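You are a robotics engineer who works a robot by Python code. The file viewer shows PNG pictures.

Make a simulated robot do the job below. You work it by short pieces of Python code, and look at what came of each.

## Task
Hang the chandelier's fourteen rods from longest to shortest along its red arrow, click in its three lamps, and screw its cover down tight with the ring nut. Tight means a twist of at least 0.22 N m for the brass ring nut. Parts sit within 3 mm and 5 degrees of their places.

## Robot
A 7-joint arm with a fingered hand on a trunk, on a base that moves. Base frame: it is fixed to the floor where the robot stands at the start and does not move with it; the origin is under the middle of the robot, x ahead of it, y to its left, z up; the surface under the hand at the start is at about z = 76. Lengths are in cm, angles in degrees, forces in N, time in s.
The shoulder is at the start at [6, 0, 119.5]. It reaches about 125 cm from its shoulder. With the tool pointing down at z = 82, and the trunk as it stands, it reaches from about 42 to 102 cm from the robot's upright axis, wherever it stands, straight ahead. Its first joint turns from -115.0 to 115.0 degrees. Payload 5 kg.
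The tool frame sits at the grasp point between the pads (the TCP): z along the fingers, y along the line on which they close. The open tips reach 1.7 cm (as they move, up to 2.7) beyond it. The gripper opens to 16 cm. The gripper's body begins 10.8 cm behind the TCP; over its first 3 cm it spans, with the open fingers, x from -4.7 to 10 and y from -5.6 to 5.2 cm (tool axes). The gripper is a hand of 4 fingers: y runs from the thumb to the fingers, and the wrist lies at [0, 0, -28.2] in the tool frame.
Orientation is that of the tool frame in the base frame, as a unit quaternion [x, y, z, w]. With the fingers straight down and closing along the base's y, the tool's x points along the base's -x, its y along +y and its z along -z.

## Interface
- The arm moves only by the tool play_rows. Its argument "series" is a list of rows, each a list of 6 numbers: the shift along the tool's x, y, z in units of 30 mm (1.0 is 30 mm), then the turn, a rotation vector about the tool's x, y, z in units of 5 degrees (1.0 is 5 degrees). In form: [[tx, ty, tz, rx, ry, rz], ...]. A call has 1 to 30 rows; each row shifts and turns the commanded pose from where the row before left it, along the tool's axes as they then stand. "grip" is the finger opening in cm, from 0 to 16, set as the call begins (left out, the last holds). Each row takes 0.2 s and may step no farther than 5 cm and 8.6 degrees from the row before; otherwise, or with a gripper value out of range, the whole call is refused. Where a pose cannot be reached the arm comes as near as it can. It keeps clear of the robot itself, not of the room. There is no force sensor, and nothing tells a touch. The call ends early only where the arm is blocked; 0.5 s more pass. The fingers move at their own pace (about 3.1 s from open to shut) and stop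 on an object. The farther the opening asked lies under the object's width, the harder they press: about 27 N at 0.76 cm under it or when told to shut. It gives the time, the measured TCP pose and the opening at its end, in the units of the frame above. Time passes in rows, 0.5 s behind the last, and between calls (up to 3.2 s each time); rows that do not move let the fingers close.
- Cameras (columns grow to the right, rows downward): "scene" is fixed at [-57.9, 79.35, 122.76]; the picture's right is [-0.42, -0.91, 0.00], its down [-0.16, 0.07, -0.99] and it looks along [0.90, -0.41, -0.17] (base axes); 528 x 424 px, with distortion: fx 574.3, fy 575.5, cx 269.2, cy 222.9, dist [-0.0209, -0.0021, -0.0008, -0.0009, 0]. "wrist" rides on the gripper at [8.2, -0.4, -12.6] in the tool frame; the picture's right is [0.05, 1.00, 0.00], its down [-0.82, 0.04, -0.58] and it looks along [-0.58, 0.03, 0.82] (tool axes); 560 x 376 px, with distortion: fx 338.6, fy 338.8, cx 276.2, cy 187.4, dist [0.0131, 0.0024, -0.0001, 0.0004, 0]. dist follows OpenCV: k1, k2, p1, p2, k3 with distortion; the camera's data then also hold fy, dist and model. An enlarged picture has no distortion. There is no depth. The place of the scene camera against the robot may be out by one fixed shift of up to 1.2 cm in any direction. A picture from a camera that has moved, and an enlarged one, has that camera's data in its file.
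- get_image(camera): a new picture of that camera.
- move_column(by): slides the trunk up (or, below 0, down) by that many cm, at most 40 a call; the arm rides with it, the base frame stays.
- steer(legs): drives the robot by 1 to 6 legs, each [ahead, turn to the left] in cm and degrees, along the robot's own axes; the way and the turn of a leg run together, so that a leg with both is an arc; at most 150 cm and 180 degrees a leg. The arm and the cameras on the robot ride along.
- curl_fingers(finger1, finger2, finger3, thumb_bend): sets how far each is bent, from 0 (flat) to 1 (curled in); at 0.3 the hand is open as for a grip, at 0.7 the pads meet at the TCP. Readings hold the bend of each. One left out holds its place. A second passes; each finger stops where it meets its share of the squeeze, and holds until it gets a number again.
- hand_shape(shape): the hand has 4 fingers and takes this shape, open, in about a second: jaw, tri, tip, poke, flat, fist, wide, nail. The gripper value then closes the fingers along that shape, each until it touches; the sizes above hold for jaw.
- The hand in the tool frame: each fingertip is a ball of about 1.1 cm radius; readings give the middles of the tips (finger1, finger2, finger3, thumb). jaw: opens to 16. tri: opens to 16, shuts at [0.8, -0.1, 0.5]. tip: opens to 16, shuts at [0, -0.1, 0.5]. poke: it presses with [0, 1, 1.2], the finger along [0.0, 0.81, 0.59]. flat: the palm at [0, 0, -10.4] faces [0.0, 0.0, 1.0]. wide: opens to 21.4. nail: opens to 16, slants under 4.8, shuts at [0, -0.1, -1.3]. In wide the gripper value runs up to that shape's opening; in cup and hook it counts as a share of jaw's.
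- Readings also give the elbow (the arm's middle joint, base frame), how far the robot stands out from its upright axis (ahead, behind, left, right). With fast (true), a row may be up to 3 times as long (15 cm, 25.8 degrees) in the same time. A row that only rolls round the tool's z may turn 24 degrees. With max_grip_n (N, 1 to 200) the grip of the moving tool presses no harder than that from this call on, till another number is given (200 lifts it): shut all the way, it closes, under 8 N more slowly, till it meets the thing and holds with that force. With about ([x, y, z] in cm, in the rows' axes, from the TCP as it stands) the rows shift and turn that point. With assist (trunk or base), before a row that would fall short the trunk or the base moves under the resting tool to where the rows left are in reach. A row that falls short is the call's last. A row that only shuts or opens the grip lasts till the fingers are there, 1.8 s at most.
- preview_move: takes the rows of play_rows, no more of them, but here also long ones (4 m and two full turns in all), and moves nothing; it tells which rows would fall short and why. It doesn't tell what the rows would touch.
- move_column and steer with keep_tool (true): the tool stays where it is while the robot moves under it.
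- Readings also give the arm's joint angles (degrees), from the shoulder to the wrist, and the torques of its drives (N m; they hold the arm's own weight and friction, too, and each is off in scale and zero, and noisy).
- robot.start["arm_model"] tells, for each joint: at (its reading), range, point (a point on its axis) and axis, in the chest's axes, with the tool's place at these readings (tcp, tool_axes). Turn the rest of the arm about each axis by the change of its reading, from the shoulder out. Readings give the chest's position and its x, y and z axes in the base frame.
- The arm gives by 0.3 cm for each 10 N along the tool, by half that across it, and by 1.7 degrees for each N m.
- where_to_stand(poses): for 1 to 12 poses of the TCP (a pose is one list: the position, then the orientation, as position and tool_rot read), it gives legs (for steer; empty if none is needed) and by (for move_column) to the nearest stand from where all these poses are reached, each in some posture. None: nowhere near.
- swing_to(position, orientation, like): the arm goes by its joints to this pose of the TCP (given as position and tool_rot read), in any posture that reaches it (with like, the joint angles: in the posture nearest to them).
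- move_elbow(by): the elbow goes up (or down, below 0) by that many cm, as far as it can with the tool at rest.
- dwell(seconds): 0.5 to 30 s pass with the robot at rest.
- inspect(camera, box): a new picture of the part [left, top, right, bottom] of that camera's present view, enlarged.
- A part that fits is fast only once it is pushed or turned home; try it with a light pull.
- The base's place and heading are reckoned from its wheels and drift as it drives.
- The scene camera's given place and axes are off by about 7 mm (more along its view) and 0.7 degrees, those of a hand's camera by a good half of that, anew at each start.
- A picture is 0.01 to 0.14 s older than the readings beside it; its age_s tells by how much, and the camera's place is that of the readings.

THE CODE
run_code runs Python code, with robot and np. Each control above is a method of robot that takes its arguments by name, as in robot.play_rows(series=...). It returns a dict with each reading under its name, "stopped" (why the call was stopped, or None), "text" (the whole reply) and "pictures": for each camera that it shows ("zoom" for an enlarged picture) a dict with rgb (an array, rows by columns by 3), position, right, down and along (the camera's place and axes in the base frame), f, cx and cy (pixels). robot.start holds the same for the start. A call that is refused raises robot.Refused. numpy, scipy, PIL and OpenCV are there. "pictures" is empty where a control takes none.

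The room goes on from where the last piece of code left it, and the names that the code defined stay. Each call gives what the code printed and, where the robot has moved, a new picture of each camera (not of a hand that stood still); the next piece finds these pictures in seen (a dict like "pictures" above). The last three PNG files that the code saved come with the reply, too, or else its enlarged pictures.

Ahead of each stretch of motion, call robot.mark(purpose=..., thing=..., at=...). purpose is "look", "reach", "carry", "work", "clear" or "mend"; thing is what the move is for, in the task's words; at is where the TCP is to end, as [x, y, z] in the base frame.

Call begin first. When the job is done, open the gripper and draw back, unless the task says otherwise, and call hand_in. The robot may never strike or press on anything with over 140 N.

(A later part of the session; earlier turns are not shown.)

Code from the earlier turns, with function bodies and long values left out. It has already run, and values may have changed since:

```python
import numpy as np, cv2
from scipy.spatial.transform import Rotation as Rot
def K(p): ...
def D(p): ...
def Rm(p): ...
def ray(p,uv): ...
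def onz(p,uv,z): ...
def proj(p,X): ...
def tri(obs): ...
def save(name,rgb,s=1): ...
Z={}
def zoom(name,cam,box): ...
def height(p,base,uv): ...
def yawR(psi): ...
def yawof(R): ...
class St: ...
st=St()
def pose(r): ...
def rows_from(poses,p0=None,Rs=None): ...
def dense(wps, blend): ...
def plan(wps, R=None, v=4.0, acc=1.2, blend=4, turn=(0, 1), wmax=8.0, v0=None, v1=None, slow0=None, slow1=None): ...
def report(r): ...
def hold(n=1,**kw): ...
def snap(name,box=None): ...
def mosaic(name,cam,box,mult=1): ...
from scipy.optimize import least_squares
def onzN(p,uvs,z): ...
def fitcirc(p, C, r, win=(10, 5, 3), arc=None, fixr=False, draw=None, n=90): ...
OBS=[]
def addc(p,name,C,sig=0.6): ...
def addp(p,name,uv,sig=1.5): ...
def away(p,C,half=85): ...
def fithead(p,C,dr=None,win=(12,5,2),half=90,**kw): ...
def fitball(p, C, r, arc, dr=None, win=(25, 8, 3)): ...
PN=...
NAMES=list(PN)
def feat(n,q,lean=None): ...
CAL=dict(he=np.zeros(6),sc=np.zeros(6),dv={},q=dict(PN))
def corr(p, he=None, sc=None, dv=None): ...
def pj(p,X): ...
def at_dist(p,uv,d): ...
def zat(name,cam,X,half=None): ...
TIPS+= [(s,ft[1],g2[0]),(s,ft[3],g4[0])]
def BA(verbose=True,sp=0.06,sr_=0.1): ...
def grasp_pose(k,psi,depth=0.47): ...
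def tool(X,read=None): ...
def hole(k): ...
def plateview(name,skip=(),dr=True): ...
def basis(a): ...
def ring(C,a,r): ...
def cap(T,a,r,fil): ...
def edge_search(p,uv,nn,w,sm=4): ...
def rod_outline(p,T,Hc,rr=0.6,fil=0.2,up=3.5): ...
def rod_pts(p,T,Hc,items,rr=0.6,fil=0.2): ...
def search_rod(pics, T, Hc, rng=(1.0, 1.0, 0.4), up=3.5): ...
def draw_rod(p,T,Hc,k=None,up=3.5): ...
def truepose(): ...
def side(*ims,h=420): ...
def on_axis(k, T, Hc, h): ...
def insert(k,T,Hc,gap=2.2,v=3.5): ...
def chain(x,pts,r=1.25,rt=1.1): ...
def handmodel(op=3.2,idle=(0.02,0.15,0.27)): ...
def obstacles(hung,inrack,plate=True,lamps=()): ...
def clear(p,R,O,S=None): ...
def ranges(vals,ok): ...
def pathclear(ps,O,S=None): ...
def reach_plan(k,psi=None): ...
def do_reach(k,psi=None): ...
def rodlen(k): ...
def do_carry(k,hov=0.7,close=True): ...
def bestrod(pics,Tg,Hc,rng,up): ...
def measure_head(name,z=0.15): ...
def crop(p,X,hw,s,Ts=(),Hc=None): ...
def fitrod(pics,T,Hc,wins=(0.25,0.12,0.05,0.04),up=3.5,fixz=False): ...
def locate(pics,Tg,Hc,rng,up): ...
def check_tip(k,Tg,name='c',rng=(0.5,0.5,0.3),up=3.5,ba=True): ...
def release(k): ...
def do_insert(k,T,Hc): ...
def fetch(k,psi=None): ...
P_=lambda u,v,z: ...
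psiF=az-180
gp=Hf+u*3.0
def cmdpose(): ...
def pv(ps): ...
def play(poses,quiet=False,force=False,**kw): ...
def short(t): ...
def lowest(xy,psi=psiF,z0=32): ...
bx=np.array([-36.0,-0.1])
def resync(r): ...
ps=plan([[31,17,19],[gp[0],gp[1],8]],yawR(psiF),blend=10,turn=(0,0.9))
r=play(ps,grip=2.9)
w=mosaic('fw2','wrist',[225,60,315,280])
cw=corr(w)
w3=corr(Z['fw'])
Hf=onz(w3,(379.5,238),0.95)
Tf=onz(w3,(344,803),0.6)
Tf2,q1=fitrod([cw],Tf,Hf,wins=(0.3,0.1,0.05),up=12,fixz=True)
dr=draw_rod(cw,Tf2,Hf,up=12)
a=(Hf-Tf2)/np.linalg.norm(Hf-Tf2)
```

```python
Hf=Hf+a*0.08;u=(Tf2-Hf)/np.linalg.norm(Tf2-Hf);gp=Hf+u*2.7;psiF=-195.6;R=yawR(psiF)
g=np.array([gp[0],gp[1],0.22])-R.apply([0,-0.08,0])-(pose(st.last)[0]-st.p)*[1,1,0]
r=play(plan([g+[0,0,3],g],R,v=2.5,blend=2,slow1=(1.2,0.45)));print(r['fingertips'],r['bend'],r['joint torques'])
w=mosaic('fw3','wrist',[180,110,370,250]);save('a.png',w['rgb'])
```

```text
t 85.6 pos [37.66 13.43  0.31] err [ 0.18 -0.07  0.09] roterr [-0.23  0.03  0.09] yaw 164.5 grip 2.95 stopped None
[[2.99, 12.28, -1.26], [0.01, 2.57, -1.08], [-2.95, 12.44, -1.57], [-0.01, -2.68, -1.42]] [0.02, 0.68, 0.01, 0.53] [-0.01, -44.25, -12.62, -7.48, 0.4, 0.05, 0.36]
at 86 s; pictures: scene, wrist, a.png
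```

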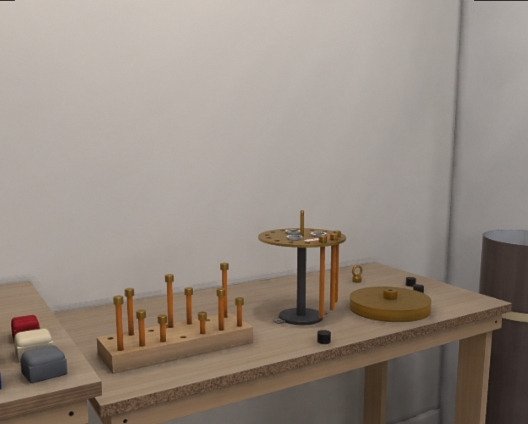

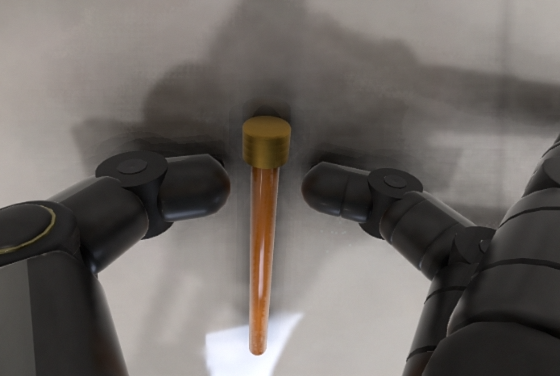

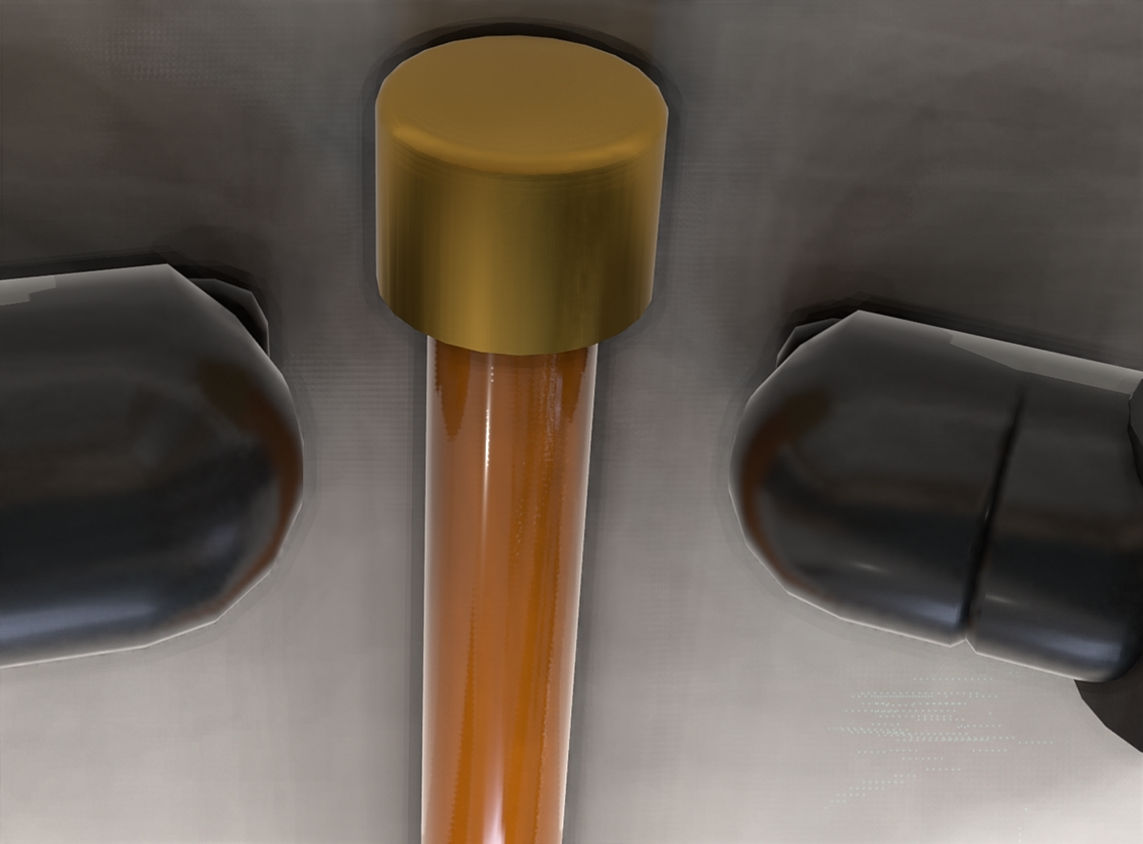

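```python
r=play(plan([st.p-[0,0,0.3]],v=0.2));print(r['fingertips'],r['bend'],r['joint torques'])
w=mosaic('fw3','wrist',[180,110,370,250]);save('a.png',w['rgb'],0.7)
```

```text
t 86.3 pos [37.51 13.46 -0.05] err [ 0.03 -0.04  0.03] roterr [-0.21  0.14  0.09] yaw 164.5 grip 2.95 stopped None
[[2.99, 12.28, -1.26], [0.01, 2.44, -1.12], [-2.95, 12.44, -1.57], [-0.01, -2.68, -1.42]] [0.02, 0.68, 0.01, 0.53] [0.99, -45.91, -12.22, -7.62, 0.36, -0.06, 0.26]
at 86 s; pictures: scene, wrist, a.png
```

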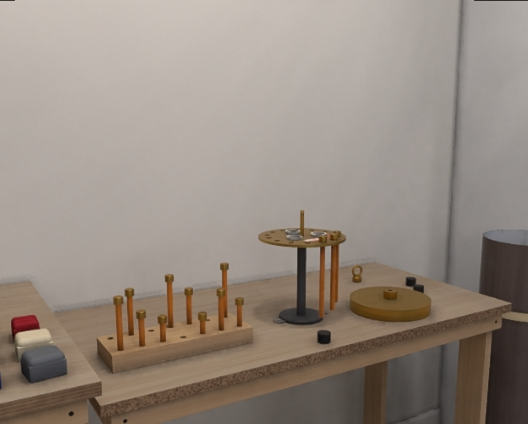

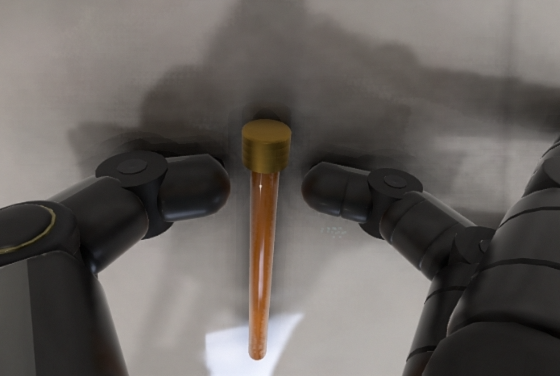

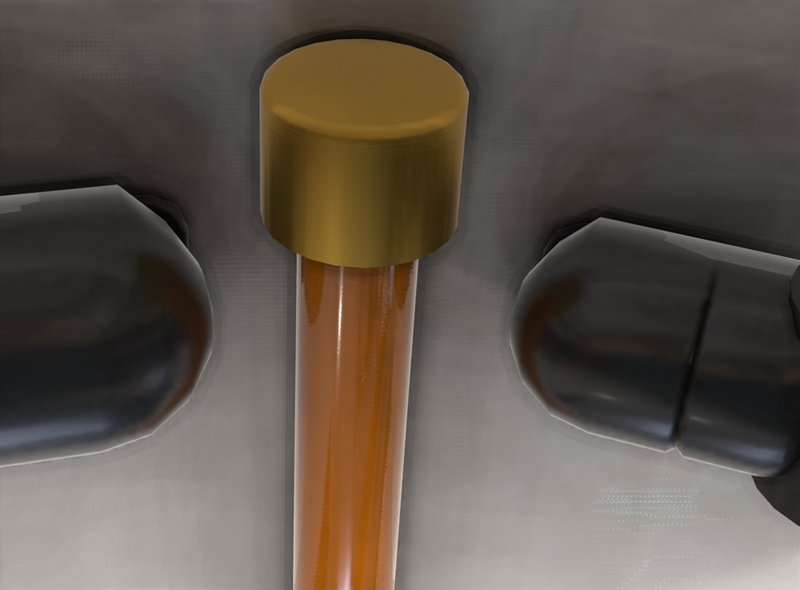

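```python
r=hold(1,grip=0,max_grip_n=5);print(r['fingertips'],r['bend'])
w=mosaic('fw4','wrist',[180,110,370,250]);save('b.png',w['rgb'],0.7)
assert r['grip_width']>0.4
r=play([(st.p+[0,0,0.8*i],st.R) for i in range(1,6)]);print(r['fingertips'],r['bend'])
w=mosaic('fw5','wrist',[150,0,400,376],mult=2);save('a.png',w['rgb'])
```

```text
t 87.1 pos [37.52 13.47 -0.04] err [ 0.04 -0.03  0.04] roterr [-0.21  0.14  0.09] yaw 164.5 grip 1.7 stopped None
[[2.99, 12.28, -1.26], [0.01, 1.68, -1.24], [-2.95, 12.44, -1.57], [0.01, -2.18, -1.27]] [0.02, 0.72, 0.01, 0.57]
t 88.8 pos [37.43 13.73  3.77] err [-0.05  0.23 -0.15] roterr [-0.23  0.03  0.09] yaw 164.5 grip 0.58 stopped None
[[3.02, 10.84, -0.16], [0.0, 1.2, -1.22], [-3.08, 9.99, 0.08], [-0.07, -1.89, -1.42]] [0.16, 0.74, 0.23, 0.58]
at 89 s; pictures: scene, wrist, b.png, a.png
```

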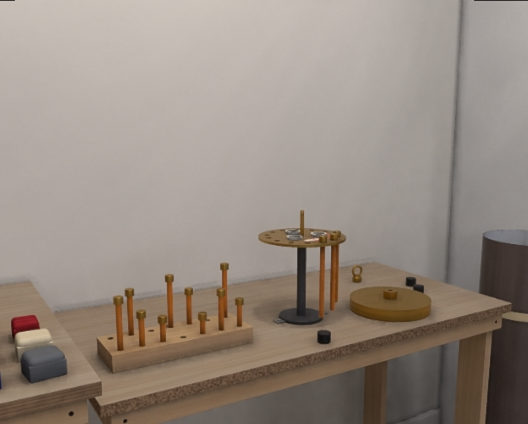

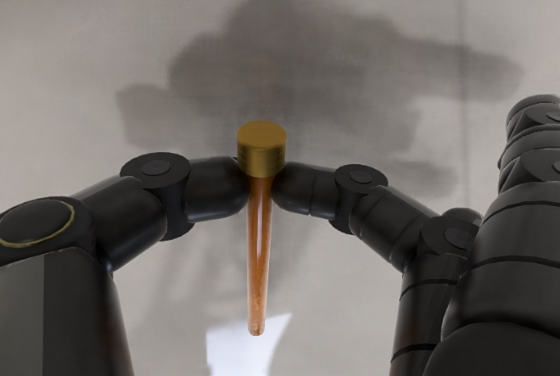

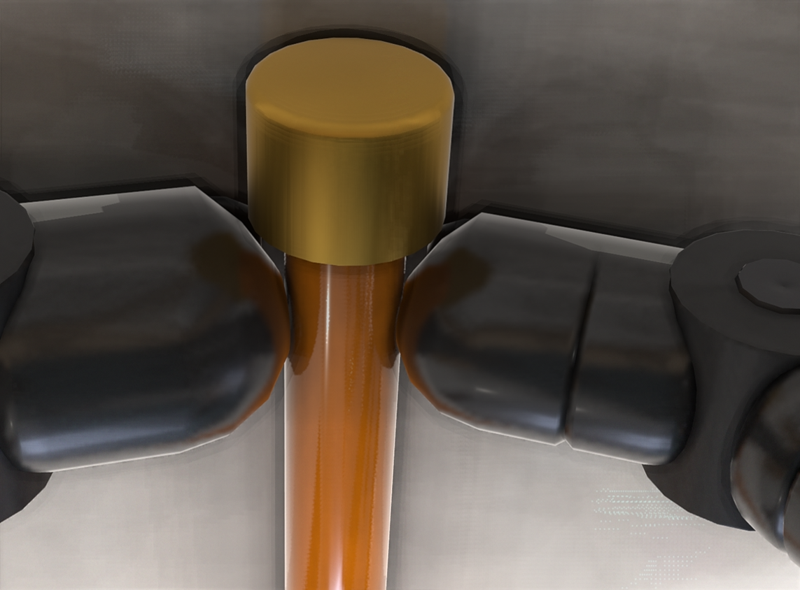

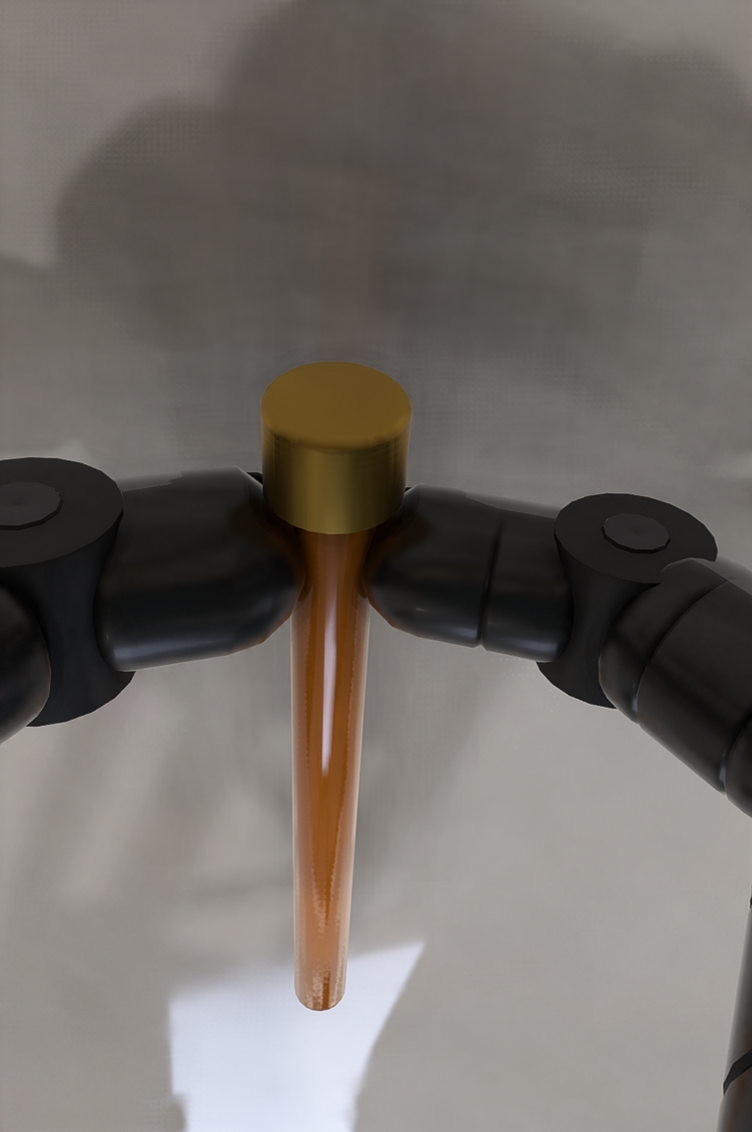

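```python
def inhand(uvH,uvT,p,L=16.62,s=2.7):
    # head top and tip on their rays, L apart, the rod's axis passing near the pinch
    cp=corr(p);tp,tR=pose(p['read']);oH,dH=ray(cp,uvH);oT,dT=ray(cp,uvT);out=[]
    for tH in np.arange(11,15.01,0.5):
        Hh=oH+dH*tH;b=(oT-Hh)@dT;c=np.sum((oT-Hh)**2)-L*L;tT=-b+np.sqrt(b*b-c);Tt=oT+dT*tT
        h,t=tR.inv().apply(Hh-tp),tR.inv().apply(Tt-tp);d=(t-h)/L;rad=np.linalg.norm(Hh-oH)
        out.append((tH,h,t,np.degrees(np.arctan2(d[2],-d[0])),h+d*(h[0]/-d[0]),Tt[2]))
    return out
w=Z['fw5'];print('head dist',w['f']*1.9/150)
for o in inhand((336,408),(320,994),w): print(o[0],o[1],o[2],'droop %.1f'%o[3],'at x=0',o[4],'tip z %.2f'%o[5])
w=mosaic('fw6','wrist',[215,110,310,215]);save('a.png',w['rgb'],1.3)
```

```text
head dist 12.937733333333332
11.0 [ 3.5 -0.1 -3.2] [-12.79  -0.14   0.05] droop 11.3 at x=0 [ 0.   -0.11 -2.51] tip z 3.72
11.5 [ 3.28 -0.1  -2.76] [-13.07  -0.14   0.22] droop 10.3 at x=0 [ 0.   -0.11 -2.16] tip z 3.54
12.0 [ 3.05 -0.11 -2.31] [-13.35  -0.15   0.39] droop 9.4 at x=0 [ 0.   -0.12 -1.81] tip z 3.38
12.5 [ 2.82 -0.12 -1.87] [-13.62  -0.15   0.55] droop 8.4 at x=0 [ 0.   -0.13 -1.45] tip z 3.21
13.0 [ 2.6  -0.13 -1.42] [-13.89  -0.15   0.72] droop 7.4 at x=0 [ 0.   -0.13 -1.09] tip z 3.05
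13.5 [ 2.37 -0.14 -0.98] [-14.15  -0.16   0.88] droop 6.4 at x=0 [ 0.   -0.14 -0.71] tip z 2.89
14.0 [ 2.14 -0.15 -0.53] [-14.4   -0.16   1.03] droop 5.4 at x=0 [ 0.   -0.15 -0.33] tip z 2.73
14.5 [ 1.92 -0.15 -0.09] [-14.66  -0.16   1.19] droop 4.4 at x=0 [ 0.   -0.15  0.06] tip z 2.57
15.0 [ 1.69 -0.16  0.36] [-14.9   -0.16   1.34] droop 3.4 at x=0 [ 0.   -0.16  0.46] tip z 2.42
at 89 s; pictures: a.png
```

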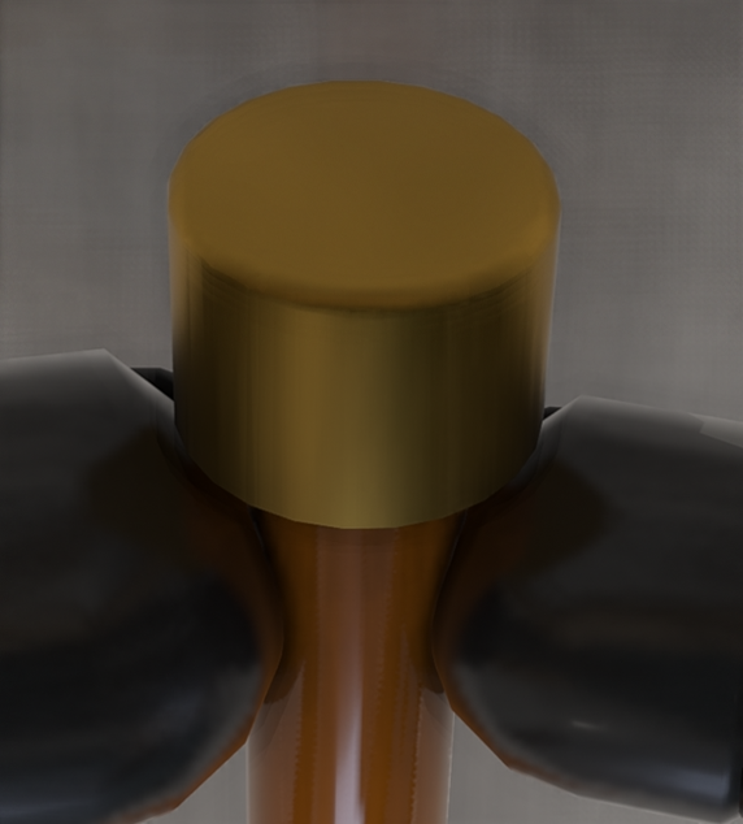

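```python
def Rbp(beta,pitch):
    # pitch 0: tool down with its x toward azimuth beta; pitch 90: tool level, pointing to beta, x up
    return Rot.from_euler('z',beta,degrees=True)*Rot.from_euler('y',-pitch,degrees=True)*yawR(180)
def plan2(wps,Rfun,v=3.0,acc=0.6,blend=10,wmax=6.0,slow0=None,slow1=None):
    pts=dense([st.p]+list(wps),blend);s=np.r_[0,np.cumsum(np.linalg.norm(np.diff(pts,axis=0),axis=1))];L=s[-1]
    g=np.linspace(0,L,401);Rs=Rot.concatenate([Rfun(x/L) for x in g]);da=np.r_[(Rs[1:]*Rs[:-1].inv()).magnitude(),0]*180/np.pi/g[1]
    vl=np.minimum(v,wmax/np.maximum(da,1e-9))
    if slow0: vl[g<=slow0[0]]=np.minimum(vl[g<=slow0[0]],slow0[1])
    if slow1: vl[g>=L-slow1[0]]=np.minimum(vl[g>=L-slow1[0]],slow1[1])
    vl[0]=min(vl[0],0.3);vl[-1]=min(vl[-1],0.2);ds=g[1]
    for i in range(1,len(g)): vl[i]=min(vl[i],np.sqrt(vl[i-1]**2+2*acc*ds))
    for i in range(len(g)-2,-1,-1): vl[i]=min(vl[i],np.sqrt(vl[i+1]**2+2*acc*ds))
    T=np.r_[0,np.cumsum(ds/(0.5*(vl[1:]+vl[:-1])))];n=max(1,int(np.ceil(T[-1])));res=[]
    for t in np.linspace(0,T[-1],n+1)[1:]:
        x=np.interp(t,T,g);res.append((np.array([np.interp(x,s,pts[:,j]) for j in range(3)]),Rfun(x/L)))
    return res
def ss(u,a,b): u=np.clip((u-a)/(b-a),0,1);return 0.5*u+0.5*u*u*(3-2*u)
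b0=yawof(st.R)[0]-180;print(b0,(Rbp(b0,0)*st.R.inv()).magnitude())
for end,b1 in (([22,-12,62],65),([24,0,62],65),([26,10,62],45),([26,14,62],20),([24,25,60],65)):
  for via in ([37,13,25],[33,12,30]):
    ps=plan2([via,end],lambda u:Rbp(b0+(b1-b0)*ss(u,0.1,1),83*ss(u,0.03,0.75)),blend=15)
    print(end,b1,via,len(ps),pv(ps)[:170])
```

```text
-15.599999999999994 1.1102230246251563e-16
[22, -12, 62] 65 [37, 13, 25] 30 would fall short: row 19, 20, 21, 22, 23, 24, 25, 26, 27, 28, 29, 30 (row 19: the arm would meet the robot's body; short by 0.6 cm and 1.0 degrees; another posture of the
[22, -12, 62] 65 [33, 12, 30] 30 would fall short: row 19, 20, 21, 22, 23, 24, 25, 26, 27, 28, 29, 30 (row 19: the arm would meet the robot's body; short by 0.3 cm and 1.0 degrees; another posture of the
[24, 0, 62] 65 [37, 13, 25] 29 would fall short: row 20, 21, 22, 23, 24, 25, 26, 27, 28, 29 (row 20: the arm would meet the robot's body; short by 1.4 cm and 3.0 degrees; another posture of the arm rea
[24, 0, 62] 65 [33, 12, 30] 29 would fall short: row 20, 21, 22, 23, 24, 25, 26, 27, 28, 29 (row 20: the arm would meet the robot's body; short by 1.6 cm and 4.0 degrees; another posture of the arm rea
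[26, 10, 62] 45 [37, 13, 25] 27 would fall short: row 14, 15, 16, 17, 18, 19, 20 (row 14: the arm would meet the robot's body; short by 1.3 cm and 3.0 degrees; another posture of the arm reaches the las
[26, 10, 62] 45 [33, 12, 30] 27 would fall short: row 14, 15, 16, 17, 18, 19, 20 (row 14: joint 5 at its end (1 is at the shoulder); short by 1.8 cm and 5.0 degrees; another posture of the arm reaches t
[26, 14, 62] 20 [37, 13, 25] 26 would fall short: row 14, 15, 16, 17, 18, 19 (row 14: the arm would meet the robot's body; short by 1.4 cm and 3.0 degrees; the last pose is in reach with the trunk moved
[26, 14, 62] 20 [33, 12, 30] 26 would fall short: row 14, 15, 16, 17, 18, 19 (row 14: the arm would meet the robot's body; short by 2.0 cm and 5.0 degrees; the last pose is in reach with the trunk moved
[24, 25, 60] 65 [37, 13, 25] 28 would fall short: row 15, 16, 17, 18, 19 (row 15: joint 5 at its end (1 is at the shoulder); short by 1.9 cm and 6.0 degrees; another posture of the arm reaches the last 
[24, 25, 60] 65 [33, 12, 30] 28 would fall short: row 14, 15, 16, 17 (row 14: joint 5 at its end (1 is at the shoulder); short by 0.8 cm and 2.0 degrees; another posture of the arm reaches the last pose
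at 89 s; pictures: scene, wrist
```

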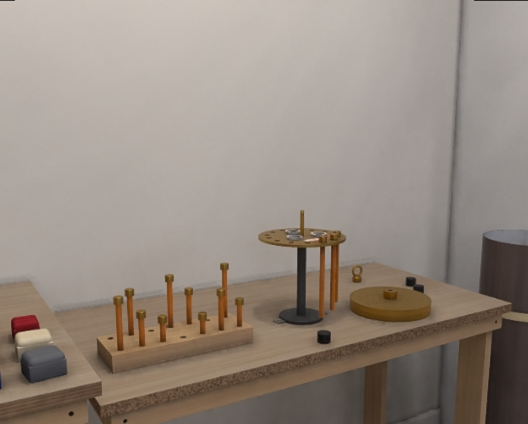

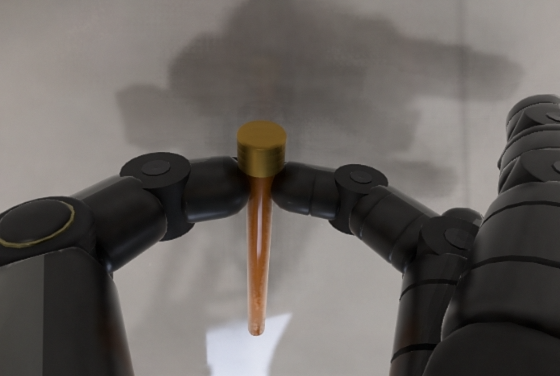

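```python
res=[]
for end in ([24,5,62],[25,18,62],[24,28,62]):
  for b1 in (65,85):
    for (ya,yb,pa,pb) in ((0.03,0.55,0.2,0.95),(0.03,0.5,0.4,1.0)):
      ps=plan2([[35,15,28],end],lambda u:Rbp(b0+(b1-b0)*ss(u,ya,yb),83*ss(u,pa,pb)),blend=15,wmax=7.5)
      t=pv(ps);print(end,b1,(ya,yb,pa,pb),len(ps),short(t))
```

```text
[24, 5, 62] 65 (0.03, 0.55, 0.2, 0.95) 27 0, 21, 22, 23, 24 (row 19: the arm would meet the robot's body; short by 1.9 cm and 4.0 degrees
[24, 5, 62] 65 (0.03, 0.5, 0.4, 1.0) 27 3, 24, 25, 26, 27 (row 20: the arm would meet the robot's body; short by 1.7 cm and 5.0 degrees
[24, 5, 62] 85 (0.03, 0.55, 0.2, 0.95) 29 2, 23, 24, 25, 26 (row 19: the arm would meet the robot's body; short by 2.7 cm and 6.0 degrees
[24, 5, 62] 85 (0.03, 0.5, 0.4, 1.0) 30 6, 27, 28, 29, 30 (row 21: the arm would meet the robot's body; short by 0.8 cm and 2.0 degrees
[25, 18, 62] 65 (0.03, 0.55, 0.2, 0.95) 27 ok
[25, 18, 62] 65 (0.03, 0.5, 0.4, 1.0) 27 ok
[25, 18, 62] 85 (0.03, 0.55, 0.2, 0.95) 29 2, 23, 24, 25, 26 (row 22: the arm would meet the robot's body; short by 1.9 cm and 4.0 degrees
[25, 18, 62] 85 (0.03, 0.5, 0.4, 1.0) 30 6, 27, 28, 29, 30 (row 25: the arm would meet the robot's body; short by 0.9 cm and 2.0 degrees
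[24, 28, 62] 65 (0.03, 0.55, 0.2, 0.95) 28 ok
[24, 28, 62] 65 (0.03, 0.5, 0.4, 1.0) 28 ok
[24, 28, 62] 85 (0.03, 0.55, 0.2, 0.95) 30 ok
[24, 28, 62] 85 (0.03, 0.5, 0.4, 1.0) 30 ok
at 89 s; pictures: scene, wrist
```

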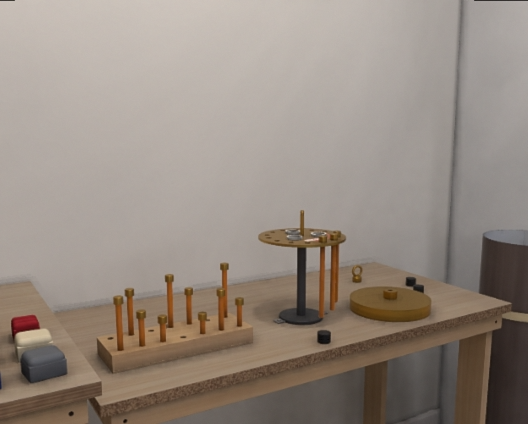

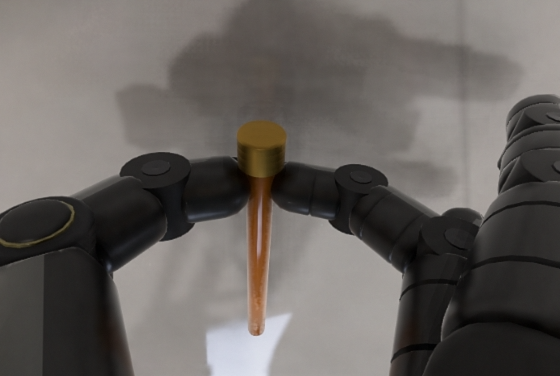

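```python
b1=65
for end in ([23,20,62],[24,19,62],[25,18,62]):
    ps=plan2([[35,15,28],end],lambda u:Rbp(b0+(b1-b0)*ss(u,0.03,0.55),83*ss(u,0.2,0.95)),blend=15,wmax=7.5)
    if pv(ps).startswith('every'): break
print(end,len(ps))
robot.mark(purpose='mend',thing='fallen rod 4: lift it and turn it upright',at=[end[0],end[1],116])
r=play(ps);print(r['text'])
w=mosaic('fw5','wrist',[150,0,400,376],mult=2);save('a.png',w['rgb'])
```

```text
[23, 20, 62] 27
t 94.5 pos [22.93 20.07 61.91] err [-0.07  0.07 -0.09] roterr [ 0.15  0.11 -0.06] yaw -93.4 grip 0.58 stopped None
time_s: 94.5
position: [22.93, 20.07, 61.91]
tool_rot: [0.632, 0.401, 0.559, -0.357]
grip_width: 0.58
shape: nail
bend: [0.22, 0.74, 0.23, 0.58]
fingertips: [[3.11, 10.02, 0.16], [0.0, 1.2, -1.22], [-3.08, 9.99, 0.08], [-0.07, -1.89, -1.42]]
joint angles: [-57.8, 39.9, -55.2, 139.7, 116.8, 106.6, -64.1]
joint torques: [-0.07, -28.32, -6.82, -10.92, 1.62, 2.03, 0.22]
elbow: [-2.91, 19.14, 102.41]
joints allow a turn about the tool's z of: [0.0, -110.0]
trunk travel left (down, up): [-1.1, 97.9]
robot x, y, heading: [-35.81, -0.39, -14.9]
stands out: [63.2, 31.0, 35.7, 35.0]
chest position: [-35.86, -0.2, 65.6]
chest axes: [[0.9671, -0.2545, 0.0], [0.2545, 0.9671, -0.0001], [0.0, 0.0001, 1.0]]
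at 95 s; pictures: scene, wrist, a.png
```

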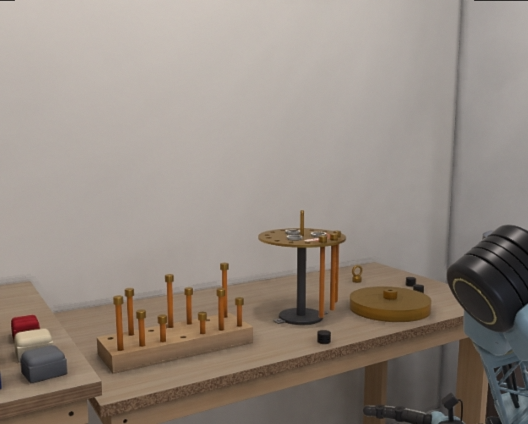

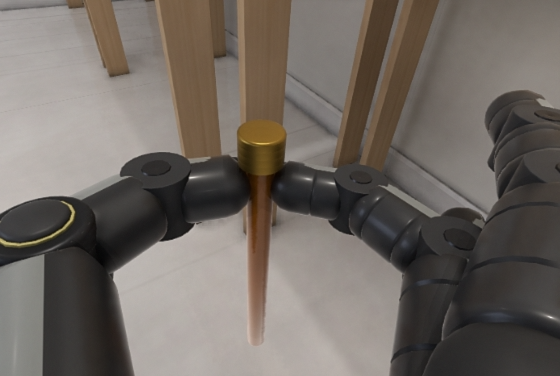

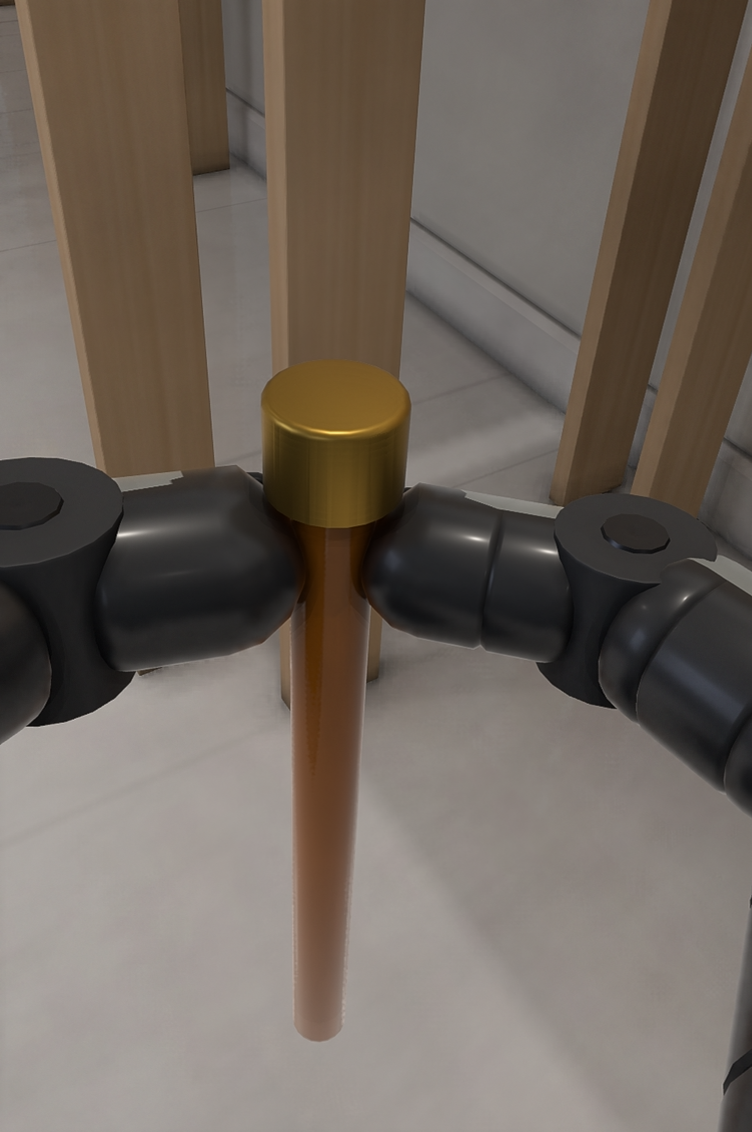

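```python
robot.mark(purpose='mend',thing='fallen rod 4: bring it back up to the table',at=[51,30,116])
r=robot.move_column(by=40);resync(r);assert not r['stopped'] and r['grip_width']>0.4
r=robot.move_column(by=14);resync(r);print(r['text'])
```

```text
t 99.6 pos [ 23.08  19.97 101.95] err [ 0.06 -0.09 -0.06] roterr [ 0.11  0.17 -0.06] yaw -93.4 grip 0.58 stopped None
[-35.81, -0.39, -14.9] [-35.98, -0.17, 105.57] [-3.1, 18.82, 142.25]
t 101.7 pos [ 22.98  20.15 116.07] err [-0.04  0.09  0.06] roterr [-0.05  0.26 -0.13] yaw -93.5 grip 0.58 stopped None
[-35.81, -0.39, -14.9] [-35.87, -0.18, 119.76] [-2.98, 18.77, 156.04]
time_s: 101.7
position: [22.98, 20.15, 116.07]
tool_rot: [0.633, 0.401, 0.558, -0.356]
grip_width: 0.58
shape: nail
bend: [0.22, 0.74, 0.23, 0.58]
fingertips: [[3.11, 10.02, 0.16], [0.0, 1.2, -1.22], [-3.08, 9.99, 0.08], [-0.07, -1.89, -1.42]]
joint angles: [-57.7, 40.1, -55.0, 139.6, 116.8, 106.6, -64.2]
joint torques: [-0.52, -27.66, -7.35, -9.7, 1.5, 2.08, 0.28]
elbow: [-2.98, 18.77, 156.04]
trunk travel left (down, up): [-55.1, 43.9]
robot x, y, heading: [-35.81, -0.39, -14.9]
stands out: [63.3, 31.0, 35.8, 35.0]
chest position: [-35.87, -0.18, 119.76]
chest axes: [[0.9671, -0.2545, -0.0002], [0.2545, 0.9671, -0.0003], [0.0003, 0.0002, 1.0]]
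at 102 s; pictures: scene, wrist
```

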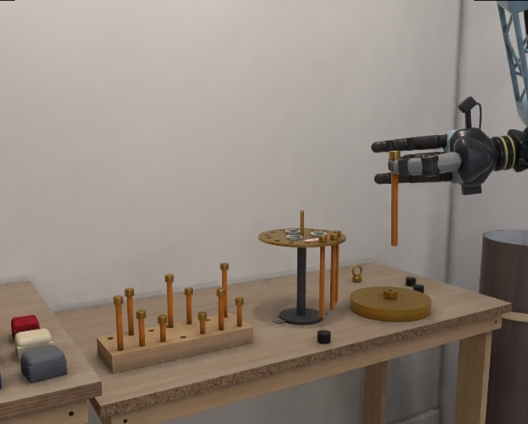

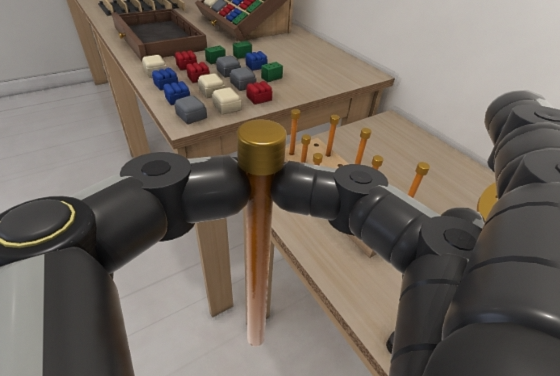

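```python
def emu(P,fw=36,turn=15):
    h0=np.radians(-14.9);t=np.radians(turn);c=np.array([-35.85,-0.25]);Rr=fw/t
    e=c+Rr*np.array([np.sin(h0+t)-np.sin(h0),-np.cos(h0+t)+np.cos(h0)])
    v=Rot.from_euler('z',-turn,degrees=True).apply(np.r_[P[:2]-e,0])[:2]+c;return np.r_[v,P[2]],e
for fw in (36,28):
  for beta in (65,75,85):
    tg,e=emu(hole(3)+[0,0,17.5],fw);ps=plan([tg,tg-[0,0,15]],Rbp(beta-15,86),blend=1,turn=(0,0.6));print(fw,beta,e,short(pv(ps)))
tp,tR=pose(st.last)
s=zat('hs','scene',[tp+[0,0,3],tp-[0,0,15]],half=(30,8));w=mosaic('hw','wrist',[215,110,310,360])
save('a.png',side(w['rgb'],s['rgb'],h=1000));print(w['rgb'].shape,s['rgb'].shape)
```

```text
36 65 [-0.25 -4.87] ok
36 75 [-0.25 -4.87] ok
36 85 [-0.25 -4.87] ok
28 65 [-8.16 -3.85] ok
28 75 [-8.16 -3.85] ok
28 85 [-8.16 -3.85] ok
(1504, 572, 3) (711, 528, 3)
at 102 s; pictures: scene, wrist, a.png
```

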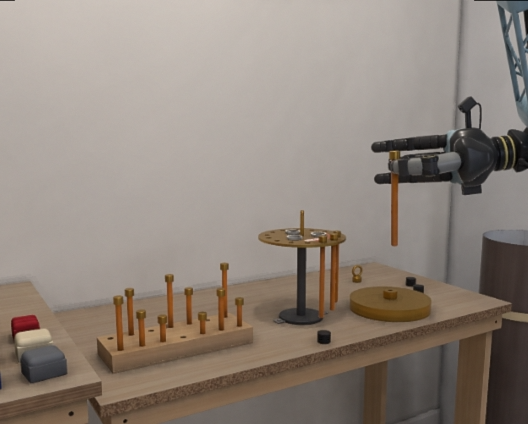

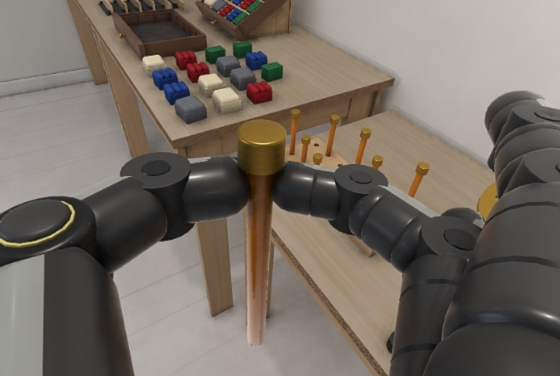

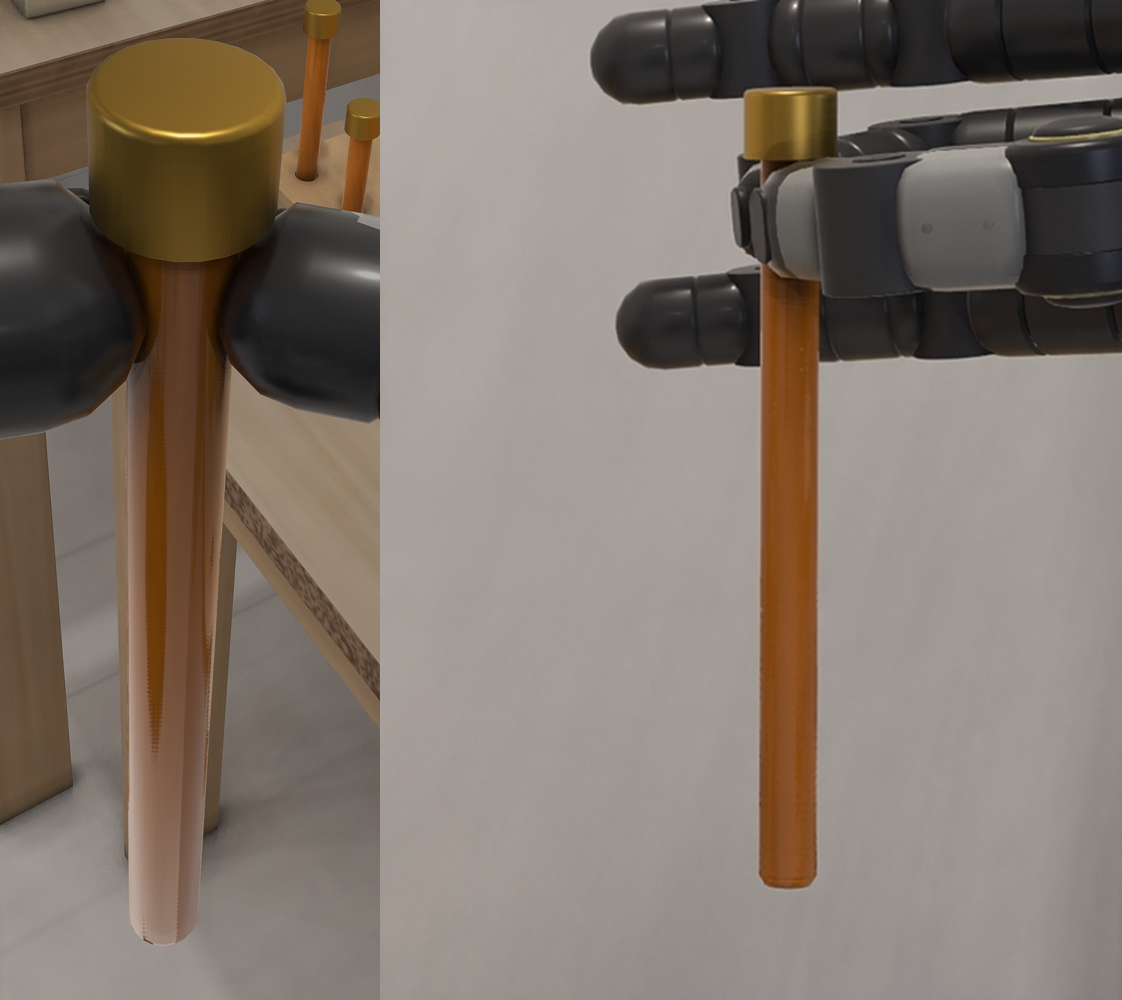

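```python
robot.mark(purpose='mend',thing='fallen rod 4: drive back to the table',at=[51.5,30,116])
r=robot.steer(legs=[[34,15]]);resync(r);print(r['text'])
```

```text
t 104.2 pos [ 49.95  29.99 115.89] err [-0.01 -0.06 -0.11] roterr [ 0.01  0.01 -0.01] yaw -91.4 grip 0.58 stopped None
[-1.77, -4.73, -0.1] [-1.66, -4.52, 119.72] [25.23, 22.1, 156.4]
time_s: 104.2
position: [49.95, 29.99, 115.89]
tool_rot: [0.576, 0.479, 0.508, -0.425]
grip_width: 0.58
shape: nail
bend: [0.22, 0.74, 0.23, 0.58]
fingertips: [[3.11, 10.02, 0.16], [0.0, 1.2, -1.22], [-3.08, 9.99, 0.08], [-0.07, -1.89, -1.42]]
joint angles: [-57.8, 39.8, -55.1, 139.7, 116.7, 106.5, -64.1]
joint torques: [0.97, -28.21, -6.42, -9.48, 1.6, 2.34, 0.25]
elbow: [25.23, 22.1, 156.4]
trunk travel left (down, up): [-55.1, 43.9]
robot x, y, heading: [-1.77, -4.73, -0.1]
stands out: [63.2, 31.0, 35.7, 35.0]
chest position: [-1.66, -4.52, 119.72]
chest axes: [[1.0, -0.0003, -0.0004], [0.0003, 1.0, -0.0002], [0.0004, 0.0002, 1.0]]
at 104 s; pictures: scene, wrist
```

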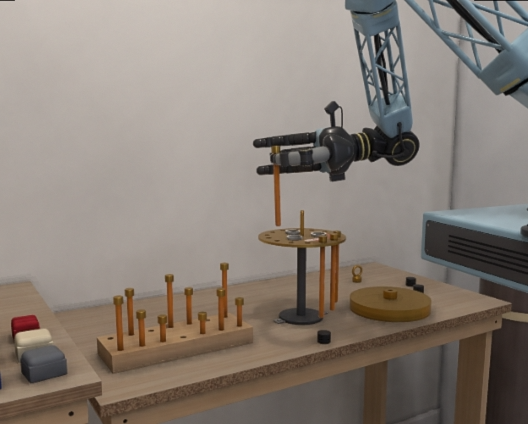

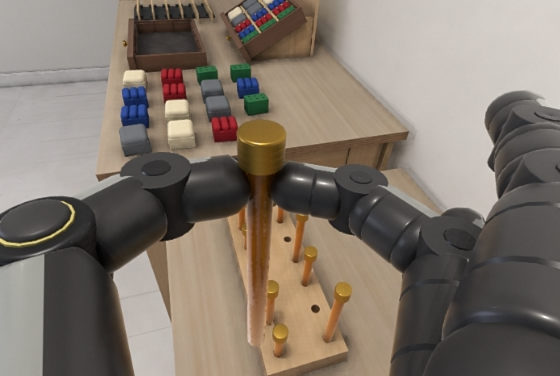

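```python
EPOCH=len(st.log);CAL['G']=np.zeros(6)
# drop what was fitted while the hand was empty by mistake (only hole fits were stored, they stay valid)
def isold(p): return p['cam']=='scene' or p['view']<EPOCH
PIV=np.array([58.,25,90])
def applyG(G,o,M=None):
    Gr=Rot.from_rotvec(G[3:],degrees=True);o=PIV+G[:3]+Gr.apply(o-PIV);return o if M is None else (o,Gr*M)
def corr(p,he=None,sc=None,dv=None,G=None):
    he=CAL['he'] if he is None else he;sc=CAL['sc'] if sc is None else sc;G=CAL['G'] if G is None else G
    o=np.array(p['position'],float);M=Rot.from_matrix(Rm(p).T)
    if p['cam']=='scene': o=o+sc[:3];M=M*Rot.from_rotvec(sc[3:],degrees=True)
    else:
        tp,tR=pose(p['read']);o=o+tR.apply(he[:3]);M=M*Rot.from_rotvec(he[3:],degrees=True)
        dv=CAL['dv'].get(p['view'],np.zeros(6)) if dv is None else dv
        dR=Rot.from_rotvec(dv[3:],degrees=True);o=tp+dv[:3]+dR.apply(o-tp);M=dR*M
    if isold(p): o,M=applyG(G,o,M)
    q=dict(p);A=M.as_matrix().T;q.update(position=o,right=A[0],down=A[1],along=A[2]);return q
from scipy.sparse import lil_matrix
def BA(verbose=True,sp=0.06,sr_=0.1):
    views=sorted({o[0]['view'] for o in OBS if o[0]['cam']=='wrist'});grp={}
    for o in OBS: grp.setdefault(id(o[0]),[]).append(o)
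    n0=18+len(NAMES)
    def unpack(x): return x[:6],x[6:12],x[12:18],dict(zip(NAMES,x[18:n0])),dict(zip(views,x[n0:].reshape(-1,6)))
    def fun(x,lab=False):
        he,sc,G,q,dv=unpack(x);r=[];L=[];own=[]
        for g in grp.values():
            p=g[0][0];c=corr(p,he,sc,dv.get(p['view']),G);e=pj(c,np.array([feat(o[1],q) for o in g]))-np.array([o[2] for o in g])
            r.append((e/np.array([o[3] for o in g])[:,None]).ravel());L+=[(p['view'],o[1],ee) for o,ee in zip(g,e)];own+=[p['view']]*(2*len(g))
        for p,t,uv in TIPS:
            tp,tR=pose(p['read']);c=corr(p,he,sc,np.zeros(6),np.zeros(6));r.append((pj(c,tp+tR.apply(t))[0]-uv)/(10 if p['cam']=='wrist' else 3));own+=[None]*2
        pri=np.r_[he[:3]/0.25,he[3:]/0.3,sc[:3]/0.8,sc[3:]/0.5,G/[2,2,0.05,0.03,0.03,2],(q['lz']-PN['lz'])/3,(q['lAx']-PN['lAx'])/10];r.append(pri);own+=[None]*len(pri)
        for v in views: r+=[dv[v][:3]/sp,dv[v][3:]/sr_];own+=[v]*6
        if lab: return L,own
        return np.concatenate(r)
    x0=np.r_[CAL['he'],CAL['sc'],CAL['G'],[CAL['q'][n] for n in NAMES],np.concatenate([CAL['dv'].get(v,np.zeros(6)) for v in views])]
    own=fun(x0,True)[1];masks=[np.array([o==v for o in own]) for v in views]
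    def jac(x):
        f0=fun(x);J=np.zeros((len(f0),len(x)));h=1e-4
        for i in range(n0): y=x.copy();y[i]+=h;J[:,i]=(fun(y)-f0)/h
        for j in range(6):
            y=x.copy();y[n0+j::6]+=h;d=(fun(y)-f0)/h
            for k,mk in enumerate(masks): J[mk,n0+6*k+j]=d[mk]
        return J
    res=least_squares(fun,x0,jac=jac,loss='soft_l1',f_scale=2,x_scale='jac',max_nfev=25,ftol=1e-5);he,sc,G,q,dv=unpack(res.x);CAL.update(he=he,sc=sc,q=q,dv=dv,G=G)
    if verbose:
        sd=np.sqrt(np.diag(np.linalg.pinv(res.jac.T@res.jac)))
        print('cost',res.cost,len(res.fun));print('he',he,sd[:6]);print('sc',sc,'G',G,sd[12:18]);print(' '.join('%s=%.2f(%.2f)'%(n,q[n],s) for n,s in zip(NAMES,sd[18:])))
        for v in views[-2:]: print(v,dv[v])
        print([(v,n,np.round(e,1)) for v,n,e in fun(res.x,True)[0] if np.abs(e).max()>2.5])
m=mosaic('rk2','wrist',[255,225,365,365]);cm=corr(m);raw=dict(robot.get_image(camera='wrist')['pictures']['wrist'],cam='wrist',view=len(st.log),read=st.last);cr=corr(raw);dr=m['rgb'].copy()
for n,uv in (('eB7',(343,290)),('eB5',(311,252)),('eF7',(281,331))):
    C=feat(n,CAL['q']);c=fitcirc(cm,onz(cr,uv,C[2]),0.935,win=(10,4,2),arc=away(cm,C,80),fixr=True,draw=dr);print(n,c,c[0]-C);OBS.append((m,n,pj(cm,c[0])[0],2))
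for n,uv in (('rB6',(315.3,309)),('rB3',(287.5,239.5))):
    C=feat(n,CAL['q']);c=fitcirc(cm,onz(cr,uv,C[2]),0.65,win=(8,4,2),draw=dr);print(n,c,c[0]-C);OBS.append((m,n,pj(cm,c[0])[0],1))
save('a.png',dr);BA()
```

```text
eB7 (array([60.47, 36.82, 92.22]), 0.935, 0.023390490738368783, 1.0) [ 0.33 -0.77  0.  ]
eB5 (array([59.51, 45.53, 87.74]), 0.935, 0.01879268208885397, 1.0) [ 0.42 -0.79  0.  ]
eF7 (array([53.5 , 36.01, 85.95]), 0.935, 0.0016927446700855174, 1.0) [ 0.3  -0.74  0.  ]
rB6 (array([59.99, 41.16, 79.71]), np.float64(0.6446937932900874), 0.008525964386778646, 1.0) [ 0.38 -0.8   0.  ]
rB3 (array([58.54, 54.24, 79.71]), np.float64(0.6428489372906544), 1.4763862615529528e-13, 1.0) [ 0.52 -0.81  0.  ]
cost 21.269516230184184 340
he [ 0.16  0.38 -0.23 -0.34  0.13  0.23] [0.05 0.04 0.07 0.07 0.07 0.06]
sc [-0.85  1.01  0.44  0.05 -0.21 -0.14] G [ 0.18 -0.75  0.    0.   -0.   -0.6 ] [0.1  0.13 0.05 0.03 0.03 0.19]
pcx=62.21(0.12) pcy=16.12(0.12) pz=96.63(0.08) pR=8.49(0.01) pph=186.25(0.18) sr=4.00(0.01) sdz=0.60(0.02) studz=102.78(0.08) rx=55.53(0.11) ry=49.54(0.12) rang=96.29(0.17) rp=4.39(0.01) rg=6.99(0.01) rz=79.71(0.08) t0=95.91(0.08) ts=0.90(0.00) lAx=45.96(0.24) lAy=19.11(0.18) lBx=73.85(0.23) lBy=-27.09(0.16) lCx=66.40(0.22) lCy=-23.81(0.15) lz=78.22(0.11) kx=58.58(0.17) ky=-8.05(0.13) kz=80.97(0.10)
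22 [-0.03  0.01 -0.01  0.01  0.03  0.02]
37 [-0.    0.   -0.    0.03  0.02  0.  ]
[]
at 104 s; pictures: a.png
```

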